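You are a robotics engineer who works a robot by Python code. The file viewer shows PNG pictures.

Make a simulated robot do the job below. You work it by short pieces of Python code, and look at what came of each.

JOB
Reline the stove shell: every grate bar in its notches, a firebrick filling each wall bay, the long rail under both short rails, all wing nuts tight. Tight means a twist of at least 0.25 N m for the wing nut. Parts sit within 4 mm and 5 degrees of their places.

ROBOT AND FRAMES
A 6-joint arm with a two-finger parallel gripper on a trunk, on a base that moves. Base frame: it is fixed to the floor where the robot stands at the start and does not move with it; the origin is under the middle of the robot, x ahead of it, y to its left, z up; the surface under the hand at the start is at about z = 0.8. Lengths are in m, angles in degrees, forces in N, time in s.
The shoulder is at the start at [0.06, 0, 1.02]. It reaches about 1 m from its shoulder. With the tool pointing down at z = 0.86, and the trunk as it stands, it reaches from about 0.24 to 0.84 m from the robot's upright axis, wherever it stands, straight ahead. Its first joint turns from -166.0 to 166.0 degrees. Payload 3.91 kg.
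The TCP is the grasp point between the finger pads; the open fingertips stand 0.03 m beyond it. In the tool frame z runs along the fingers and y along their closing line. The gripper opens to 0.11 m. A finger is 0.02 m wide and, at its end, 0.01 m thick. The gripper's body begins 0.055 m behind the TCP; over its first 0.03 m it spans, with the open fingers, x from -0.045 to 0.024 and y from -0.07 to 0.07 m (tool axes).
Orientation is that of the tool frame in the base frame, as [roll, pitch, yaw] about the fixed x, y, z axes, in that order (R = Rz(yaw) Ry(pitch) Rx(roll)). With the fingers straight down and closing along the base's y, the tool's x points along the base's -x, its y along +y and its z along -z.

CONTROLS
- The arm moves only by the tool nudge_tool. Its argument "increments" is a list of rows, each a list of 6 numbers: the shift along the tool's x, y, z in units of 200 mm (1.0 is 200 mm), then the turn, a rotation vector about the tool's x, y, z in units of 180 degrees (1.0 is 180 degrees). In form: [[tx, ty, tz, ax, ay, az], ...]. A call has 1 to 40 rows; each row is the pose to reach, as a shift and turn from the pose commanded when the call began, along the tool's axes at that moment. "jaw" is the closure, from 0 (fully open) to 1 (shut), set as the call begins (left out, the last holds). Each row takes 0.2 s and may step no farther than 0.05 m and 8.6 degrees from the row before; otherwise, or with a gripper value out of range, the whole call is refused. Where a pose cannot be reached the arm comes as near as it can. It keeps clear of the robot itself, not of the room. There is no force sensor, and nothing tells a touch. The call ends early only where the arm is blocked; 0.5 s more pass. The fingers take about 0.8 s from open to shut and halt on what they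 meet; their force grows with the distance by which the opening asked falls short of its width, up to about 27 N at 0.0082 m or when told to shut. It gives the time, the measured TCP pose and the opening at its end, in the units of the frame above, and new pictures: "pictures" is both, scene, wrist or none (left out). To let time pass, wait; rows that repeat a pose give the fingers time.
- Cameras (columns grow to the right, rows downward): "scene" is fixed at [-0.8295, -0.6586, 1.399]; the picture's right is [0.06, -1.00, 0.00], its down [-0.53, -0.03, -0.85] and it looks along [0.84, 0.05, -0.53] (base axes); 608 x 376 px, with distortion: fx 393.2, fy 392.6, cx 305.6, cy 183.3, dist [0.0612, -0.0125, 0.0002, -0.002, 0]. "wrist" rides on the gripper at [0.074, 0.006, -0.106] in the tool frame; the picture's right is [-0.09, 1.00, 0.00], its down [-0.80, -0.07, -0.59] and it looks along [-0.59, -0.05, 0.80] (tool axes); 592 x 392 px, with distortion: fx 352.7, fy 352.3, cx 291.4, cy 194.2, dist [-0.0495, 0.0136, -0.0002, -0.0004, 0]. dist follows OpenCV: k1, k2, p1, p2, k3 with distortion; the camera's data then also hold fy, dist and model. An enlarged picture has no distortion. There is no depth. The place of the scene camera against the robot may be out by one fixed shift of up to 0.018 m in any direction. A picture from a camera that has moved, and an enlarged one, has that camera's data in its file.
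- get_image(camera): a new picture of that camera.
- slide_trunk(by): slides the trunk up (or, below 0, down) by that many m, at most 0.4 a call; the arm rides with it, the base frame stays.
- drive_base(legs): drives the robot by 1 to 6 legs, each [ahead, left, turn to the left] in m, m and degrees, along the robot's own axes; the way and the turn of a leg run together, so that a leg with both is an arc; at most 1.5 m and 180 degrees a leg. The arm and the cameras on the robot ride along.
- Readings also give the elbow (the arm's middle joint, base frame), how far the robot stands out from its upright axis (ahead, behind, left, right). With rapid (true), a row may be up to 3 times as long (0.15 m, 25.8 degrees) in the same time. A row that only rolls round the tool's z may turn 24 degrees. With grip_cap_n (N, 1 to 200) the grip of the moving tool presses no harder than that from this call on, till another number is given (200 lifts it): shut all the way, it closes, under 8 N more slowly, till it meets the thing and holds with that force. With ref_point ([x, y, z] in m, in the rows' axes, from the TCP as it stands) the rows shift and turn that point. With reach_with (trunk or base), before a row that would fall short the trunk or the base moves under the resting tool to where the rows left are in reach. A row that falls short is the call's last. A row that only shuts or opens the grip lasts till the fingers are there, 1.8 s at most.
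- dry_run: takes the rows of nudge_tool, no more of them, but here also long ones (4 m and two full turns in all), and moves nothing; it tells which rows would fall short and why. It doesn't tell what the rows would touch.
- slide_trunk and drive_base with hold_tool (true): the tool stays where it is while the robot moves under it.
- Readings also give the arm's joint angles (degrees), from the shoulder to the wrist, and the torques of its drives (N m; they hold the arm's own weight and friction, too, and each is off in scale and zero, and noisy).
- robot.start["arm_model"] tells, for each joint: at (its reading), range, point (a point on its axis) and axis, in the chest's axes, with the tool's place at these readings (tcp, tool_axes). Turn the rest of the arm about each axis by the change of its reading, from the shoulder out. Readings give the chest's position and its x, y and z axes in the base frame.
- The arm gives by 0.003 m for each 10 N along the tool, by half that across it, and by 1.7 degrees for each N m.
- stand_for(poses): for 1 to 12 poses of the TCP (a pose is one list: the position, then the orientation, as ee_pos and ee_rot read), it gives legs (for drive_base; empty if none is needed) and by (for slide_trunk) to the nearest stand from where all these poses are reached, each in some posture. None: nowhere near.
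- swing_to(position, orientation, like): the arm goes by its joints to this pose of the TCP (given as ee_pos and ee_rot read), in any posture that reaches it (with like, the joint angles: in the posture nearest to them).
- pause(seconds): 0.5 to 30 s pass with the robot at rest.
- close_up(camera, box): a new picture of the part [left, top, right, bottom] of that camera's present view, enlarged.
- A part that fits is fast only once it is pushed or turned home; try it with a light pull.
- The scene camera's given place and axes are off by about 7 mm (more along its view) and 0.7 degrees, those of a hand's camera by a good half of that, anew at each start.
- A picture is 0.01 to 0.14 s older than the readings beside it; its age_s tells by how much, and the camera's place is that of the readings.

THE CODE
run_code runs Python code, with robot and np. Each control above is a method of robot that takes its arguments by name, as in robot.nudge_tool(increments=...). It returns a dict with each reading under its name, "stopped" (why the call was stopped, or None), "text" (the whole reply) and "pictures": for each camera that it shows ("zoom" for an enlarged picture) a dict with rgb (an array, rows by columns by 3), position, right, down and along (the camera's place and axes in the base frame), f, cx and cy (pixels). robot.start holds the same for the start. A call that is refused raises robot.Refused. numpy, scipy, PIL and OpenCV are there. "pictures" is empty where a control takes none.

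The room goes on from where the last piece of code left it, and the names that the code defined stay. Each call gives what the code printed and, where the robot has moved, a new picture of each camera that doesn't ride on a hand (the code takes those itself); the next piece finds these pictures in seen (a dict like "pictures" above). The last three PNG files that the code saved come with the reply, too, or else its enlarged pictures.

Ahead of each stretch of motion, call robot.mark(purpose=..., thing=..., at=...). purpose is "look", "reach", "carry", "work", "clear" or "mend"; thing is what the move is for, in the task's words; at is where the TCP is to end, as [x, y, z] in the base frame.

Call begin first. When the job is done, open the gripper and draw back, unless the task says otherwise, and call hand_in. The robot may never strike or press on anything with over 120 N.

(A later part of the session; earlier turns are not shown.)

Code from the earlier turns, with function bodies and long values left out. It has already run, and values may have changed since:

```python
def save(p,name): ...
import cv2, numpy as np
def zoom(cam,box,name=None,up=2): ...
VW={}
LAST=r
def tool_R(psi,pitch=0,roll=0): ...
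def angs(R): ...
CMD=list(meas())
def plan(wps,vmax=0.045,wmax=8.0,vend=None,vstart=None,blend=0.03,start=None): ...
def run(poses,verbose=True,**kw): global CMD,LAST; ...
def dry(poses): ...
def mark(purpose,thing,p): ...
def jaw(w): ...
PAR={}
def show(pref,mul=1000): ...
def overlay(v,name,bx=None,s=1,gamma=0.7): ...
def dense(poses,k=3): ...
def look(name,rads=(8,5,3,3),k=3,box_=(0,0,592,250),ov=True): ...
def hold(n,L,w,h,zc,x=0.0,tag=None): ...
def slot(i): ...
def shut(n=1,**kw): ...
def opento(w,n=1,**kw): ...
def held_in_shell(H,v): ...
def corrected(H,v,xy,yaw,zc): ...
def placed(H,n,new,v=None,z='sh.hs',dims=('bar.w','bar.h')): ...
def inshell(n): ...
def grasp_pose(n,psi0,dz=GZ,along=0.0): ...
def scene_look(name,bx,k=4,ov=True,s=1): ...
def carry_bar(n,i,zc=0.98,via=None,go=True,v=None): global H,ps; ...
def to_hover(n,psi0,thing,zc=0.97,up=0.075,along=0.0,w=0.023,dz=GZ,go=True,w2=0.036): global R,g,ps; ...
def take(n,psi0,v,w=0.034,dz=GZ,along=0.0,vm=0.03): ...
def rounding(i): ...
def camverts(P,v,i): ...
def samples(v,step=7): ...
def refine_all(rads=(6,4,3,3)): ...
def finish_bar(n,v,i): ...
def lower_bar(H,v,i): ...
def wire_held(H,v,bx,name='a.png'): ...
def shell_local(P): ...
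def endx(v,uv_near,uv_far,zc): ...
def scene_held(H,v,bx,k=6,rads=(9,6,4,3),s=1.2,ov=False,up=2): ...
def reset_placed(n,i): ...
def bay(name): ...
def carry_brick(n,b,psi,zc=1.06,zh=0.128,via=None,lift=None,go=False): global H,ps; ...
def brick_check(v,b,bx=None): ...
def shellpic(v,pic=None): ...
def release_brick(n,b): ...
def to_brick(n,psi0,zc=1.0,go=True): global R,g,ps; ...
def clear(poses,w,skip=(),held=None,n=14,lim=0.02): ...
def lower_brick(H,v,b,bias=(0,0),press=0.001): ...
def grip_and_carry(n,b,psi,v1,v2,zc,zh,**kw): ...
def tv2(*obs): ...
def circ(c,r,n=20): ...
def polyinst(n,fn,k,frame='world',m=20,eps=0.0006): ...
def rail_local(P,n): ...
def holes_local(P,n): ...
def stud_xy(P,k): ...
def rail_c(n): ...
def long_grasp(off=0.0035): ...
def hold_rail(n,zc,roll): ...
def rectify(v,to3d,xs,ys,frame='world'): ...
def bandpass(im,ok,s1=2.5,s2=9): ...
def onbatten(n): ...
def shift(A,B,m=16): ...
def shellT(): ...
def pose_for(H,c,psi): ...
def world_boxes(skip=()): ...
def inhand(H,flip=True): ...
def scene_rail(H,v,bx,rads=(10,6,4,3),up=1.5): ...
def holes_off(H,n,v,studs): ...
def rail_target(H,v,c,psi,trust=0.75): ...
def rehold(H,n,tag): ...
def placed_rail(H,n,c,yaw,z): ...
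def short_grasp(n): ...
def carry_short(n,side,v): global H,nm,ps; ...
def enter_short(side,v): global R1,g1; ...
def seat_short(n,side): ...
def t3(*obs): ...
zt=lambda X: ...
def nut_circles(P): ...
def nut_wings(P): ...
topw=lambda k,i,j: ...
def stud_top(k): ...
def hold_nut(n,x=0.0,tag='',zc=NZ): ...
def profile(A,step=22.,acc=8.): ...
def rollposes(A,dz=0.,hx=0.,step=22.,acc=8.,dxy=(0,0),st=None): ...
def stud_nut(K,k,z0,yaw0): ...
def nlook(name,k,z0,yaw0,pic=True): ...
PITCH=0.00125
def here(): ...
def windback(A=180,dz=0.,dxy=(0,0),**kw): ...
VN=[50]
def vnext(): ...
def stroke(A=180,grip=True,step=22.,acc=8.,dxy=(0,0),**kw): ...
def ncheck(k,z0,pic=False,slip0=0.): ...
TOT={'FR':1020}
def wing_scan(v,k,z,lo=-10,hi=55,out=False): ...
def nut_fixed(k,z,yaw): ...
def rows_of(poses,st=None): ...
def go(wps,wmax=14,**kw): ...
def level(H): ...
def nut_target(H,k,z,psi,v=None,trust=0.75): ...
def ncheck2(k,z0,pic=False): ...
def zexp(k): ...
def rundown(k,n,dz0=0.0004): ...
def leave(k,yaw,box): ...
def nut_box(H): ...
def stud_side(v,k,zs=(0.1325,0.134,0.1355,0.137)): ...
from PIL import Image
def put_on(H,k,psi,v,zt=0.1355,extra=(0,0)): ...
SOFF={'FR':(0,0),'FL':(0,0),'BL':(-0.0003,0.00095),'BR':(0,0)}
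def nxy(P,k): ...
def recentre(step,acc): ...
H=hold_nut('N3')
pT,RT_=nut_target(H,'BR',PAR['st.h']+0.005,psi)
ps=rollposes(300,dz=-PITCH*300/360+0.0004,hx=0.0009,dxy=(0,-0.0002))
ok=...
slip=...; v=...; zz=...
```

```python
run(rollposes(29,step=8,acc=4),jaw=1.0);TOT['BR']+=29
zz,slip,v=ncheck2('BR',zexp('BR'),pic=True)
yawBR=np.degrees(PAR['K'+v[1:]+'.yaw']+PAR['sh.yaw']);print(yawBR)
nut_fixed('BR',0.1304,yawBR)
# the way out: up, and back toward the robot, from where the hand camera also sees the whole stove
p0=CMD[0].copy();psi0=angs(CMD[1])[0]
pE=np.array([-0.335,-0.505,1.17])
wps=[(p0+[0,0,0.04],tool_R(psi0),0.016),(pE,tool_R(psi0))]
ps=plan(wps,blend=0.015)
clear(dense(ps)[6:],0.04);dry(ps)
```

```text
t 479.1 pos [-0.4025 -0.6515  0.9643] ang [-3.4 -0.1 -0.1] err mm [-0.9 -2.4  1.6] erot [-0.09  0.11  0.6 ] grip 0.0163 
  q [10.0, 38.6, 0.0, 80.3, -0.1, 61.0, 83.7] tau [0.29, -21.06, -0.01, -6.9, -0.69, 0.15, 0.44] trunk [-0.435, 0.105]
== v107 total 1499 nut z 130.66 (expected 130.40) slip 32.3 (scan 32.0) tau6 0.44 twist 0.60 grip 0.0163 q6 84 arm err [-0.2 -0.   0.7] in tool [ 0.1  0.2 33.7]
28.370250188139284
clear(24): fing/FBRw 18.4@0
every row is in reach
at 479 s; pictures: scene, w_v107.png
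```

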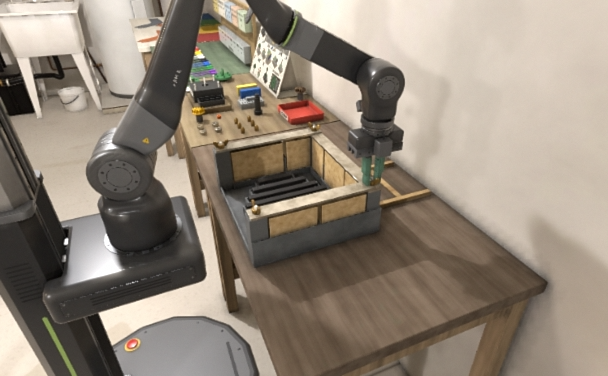

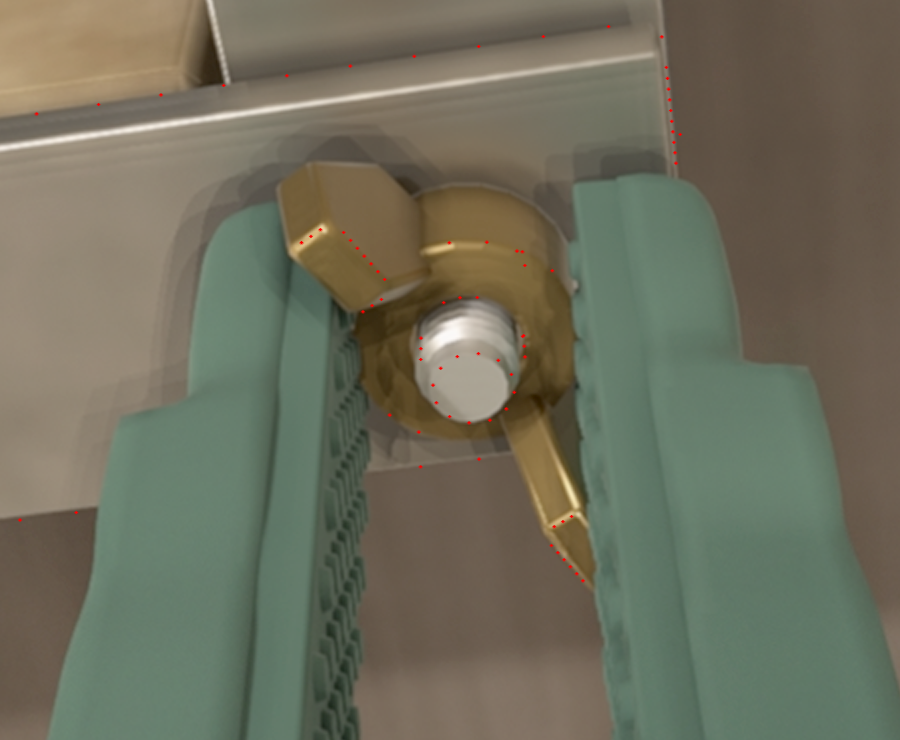

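```python
pE=np.array([-0.25,-0.49,1.18])
wps=[(p0+[0,0,0.045],tool_R(psi0),0.018),(pE,tool_R(psi0))]
ps=plan(wps,blend=0.015)
c=clear(dense(ps)[7:],0.08);dry(ps)
mark('clear','wing nut',pE)
run(here()+ps,jaw=jaw(0.08))
v=vnext();look(v,box_=(0,0,592,260),ov=True)
save(VW[v],'w_a.png')
z=zoom('scene',(195,105,405,275),'s_a.png')
```

```text
clear(26): 
every row is in reach
t 483.4 pos [-0.2505 -0.4919  1.1811] ang [-3.7 -0.1  0.1] err mm [-0.5 -1.9  1.1] erot [0.11 0.09 0.3 ] grip 0.0798 
  q [-10.4, 4.1, 0.0, 88.6, 0.0, 87.4, 104.7] tau [0.41, -7.9, 0.08, -9.24, -0.87, -0.03, -0.05] trunk [-0.435, 0.105]
v108.x=0.15(0.41) v108.rx=-0.04(0.07) v108.y=0.16(0.43) v108.ry=0.12(0.07) v108.z=-0.44(0.24) v108.rz=0.01(0.04)
at 483 s; pictures: scene, w_v108.png, w_a.png, s_a.png
```

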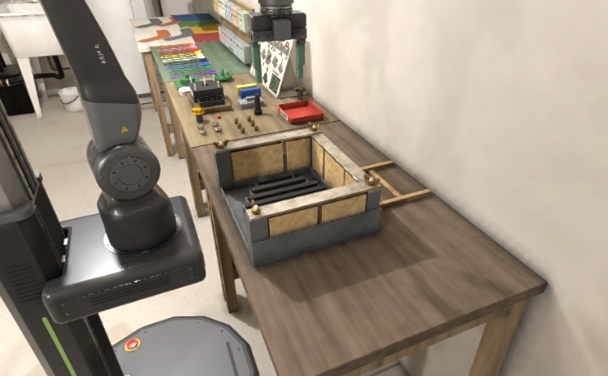

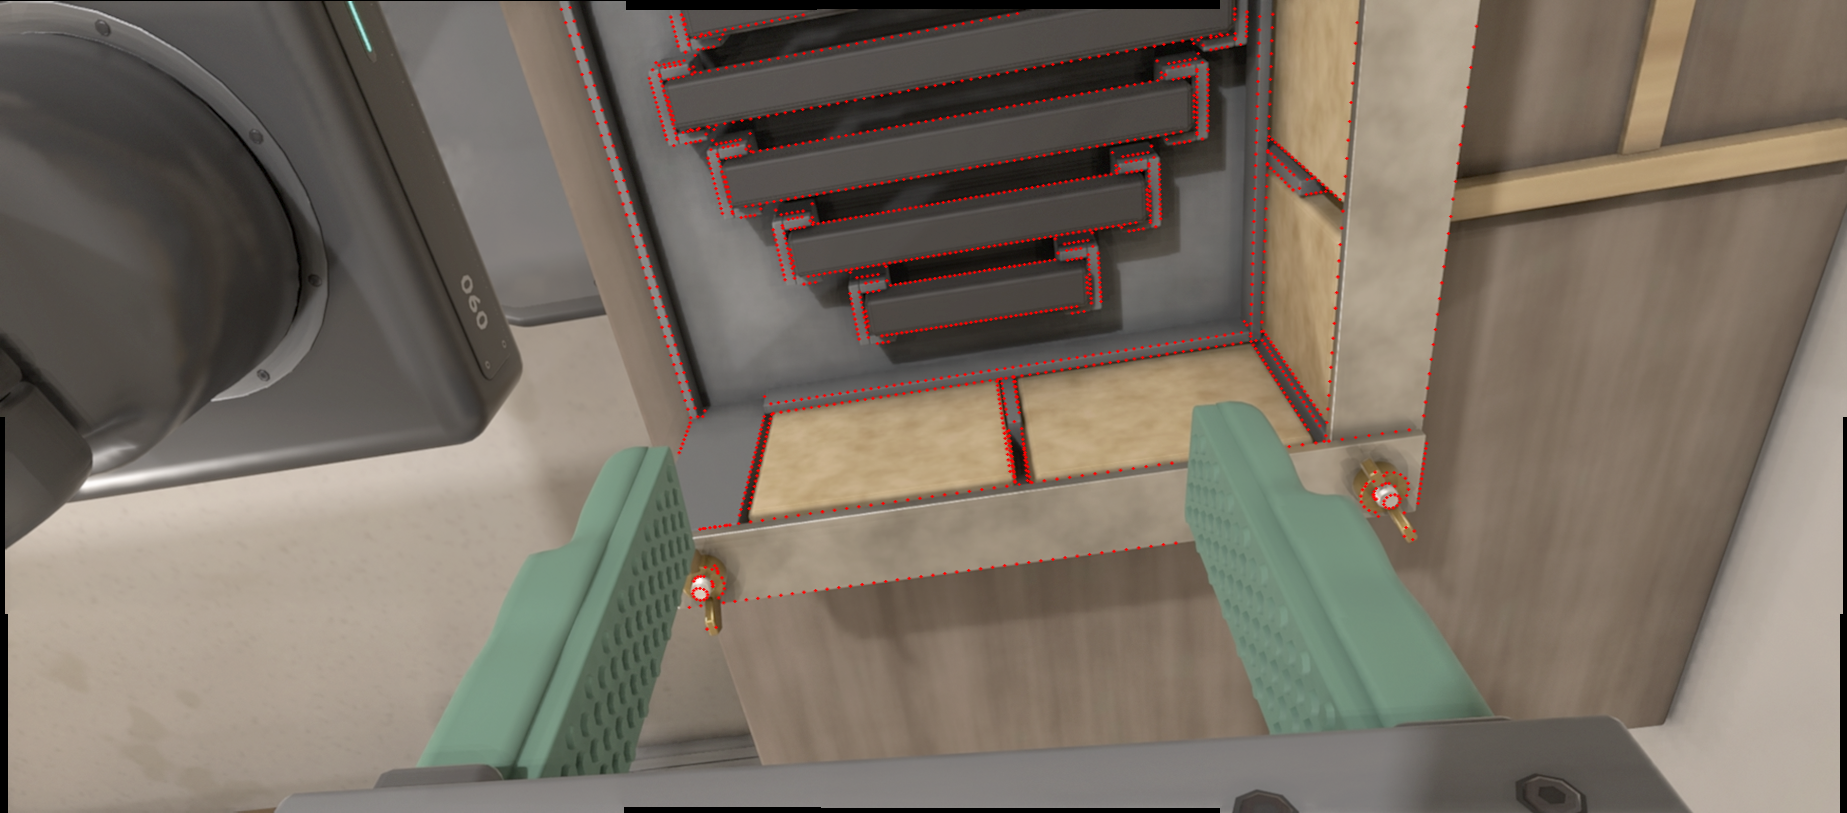

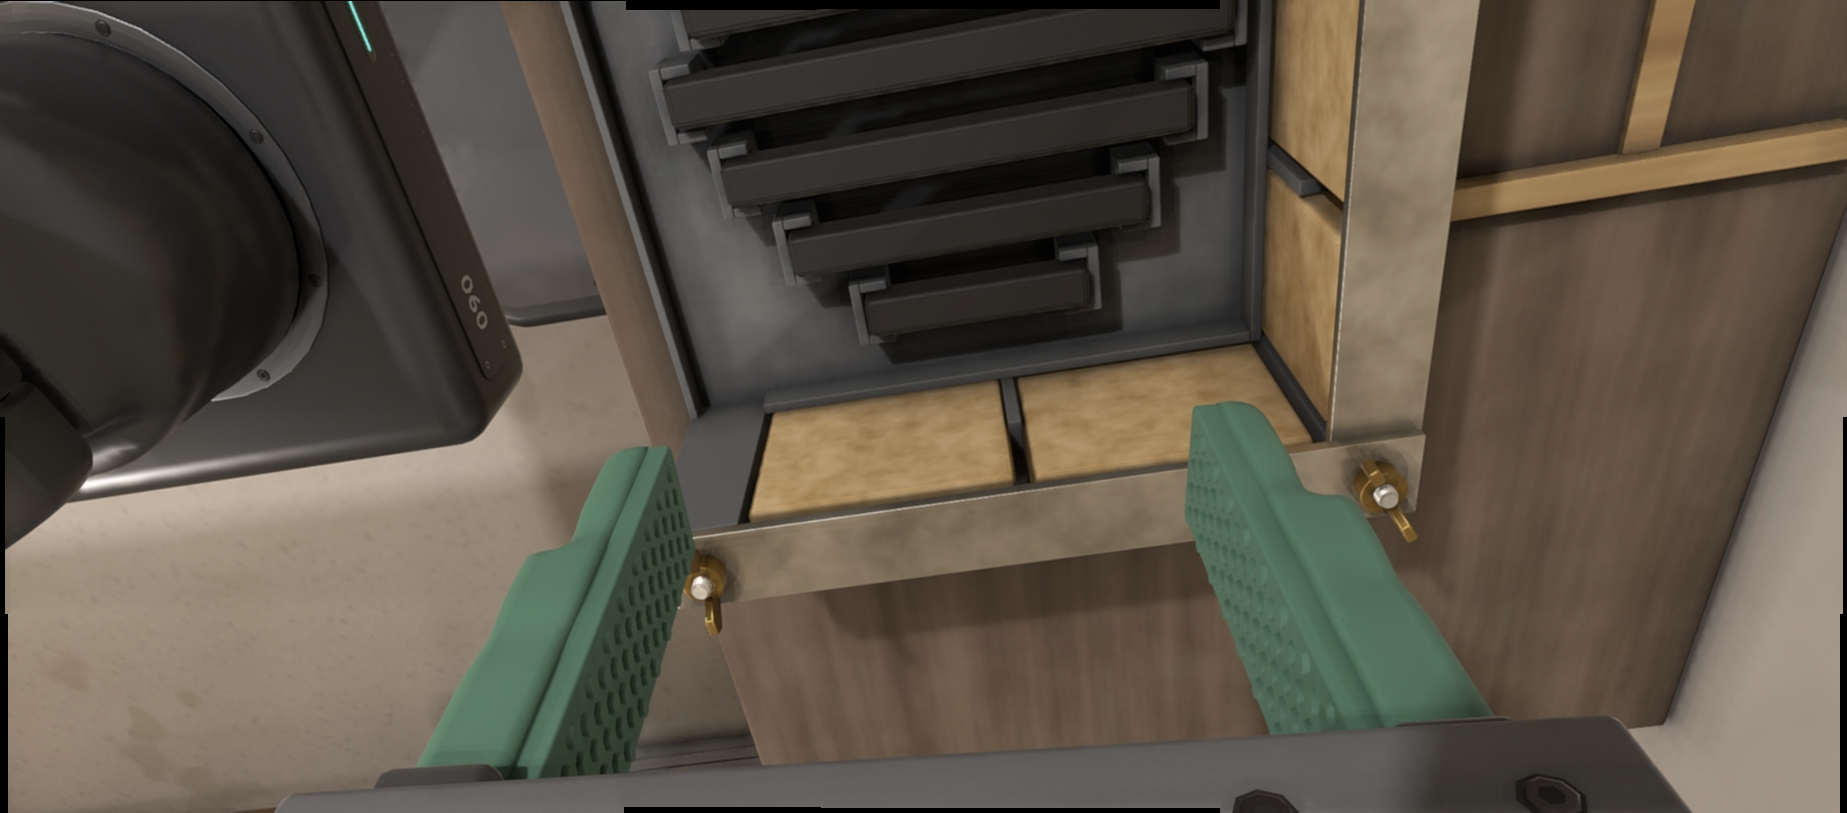

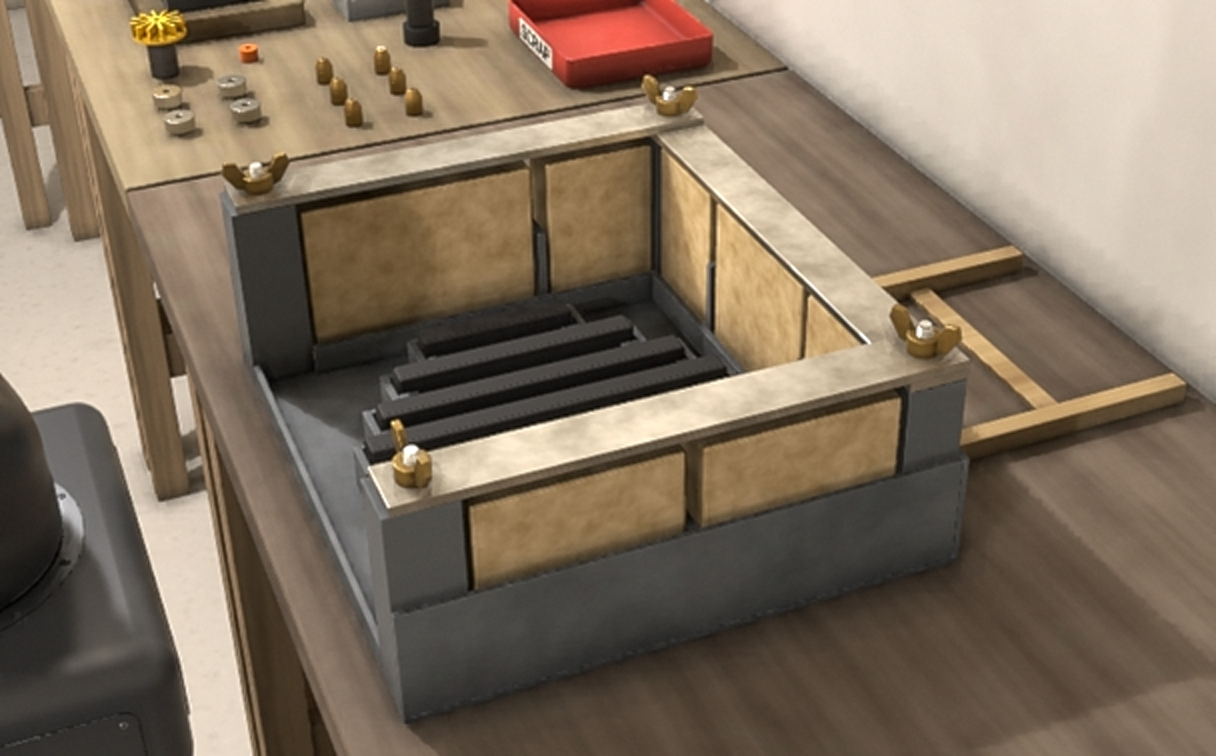

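```python
ims=[zoom('scene',b,up=1)['rgb'] for b in((200,132,244,160),(292,116,336,144),(234,196,278,224),(349,168,393,196))]
h=min(i.shape[0] for i in ims);w=min(i.shape[1] for i in ims);ims=[i[:h,:w] for i in ims]
Image.fromarray(np.vstack([np.hstack(ims[:2]),np.hstack(ims[2:])])).save('s_b.png')
show('FBR');show('FFR');print(LAST['grip_width'],LAST['ee_pos'])
```

```text
FBR.z=130.31(0.70) FBR.yaw=27.54(2.00) FBR.dx=-0.02(0.19) FBR.dy=0.03(0.18)
FFR.z=130.32(0.82) FFR.yaw=4.33(3.16) FFR.dx=0.01(0.20) FFR.dy=0.02(0.19)
0.0798 [-0.0047, -0.552, 1.1811]
at 483 s; pictures: s_b.png
```

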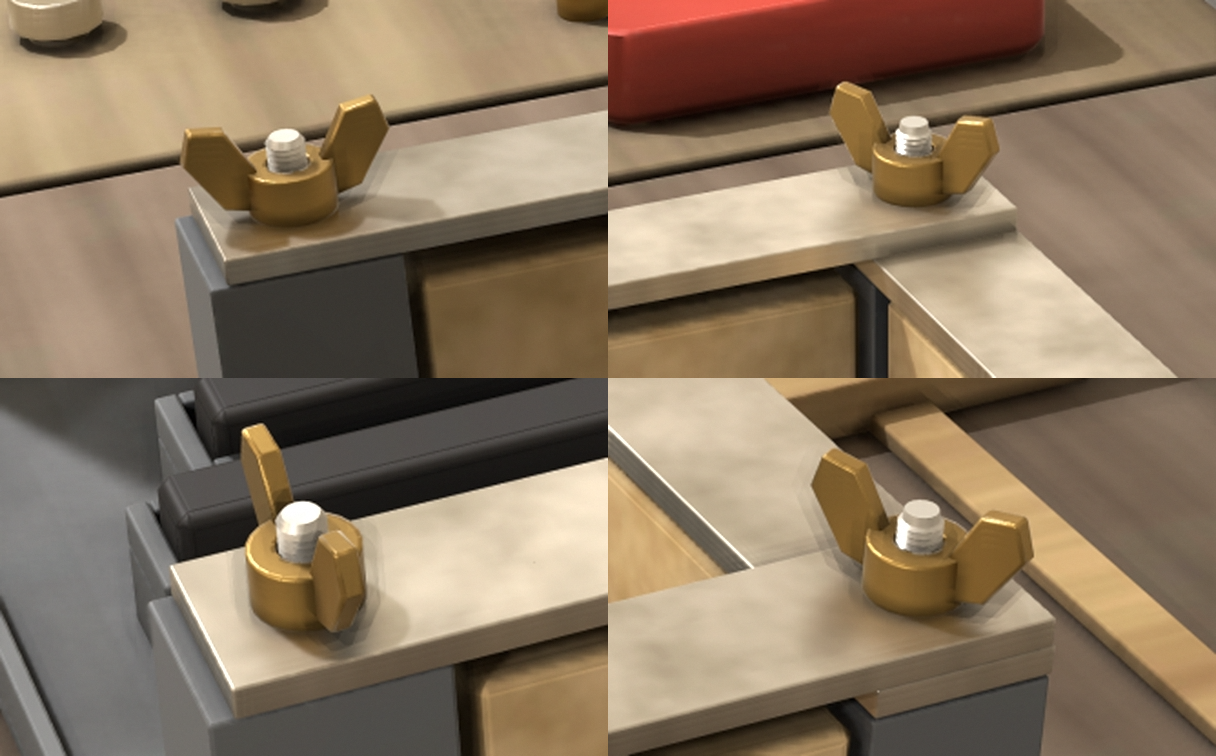

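Request:
hand_in()

```text
Handed in.
```

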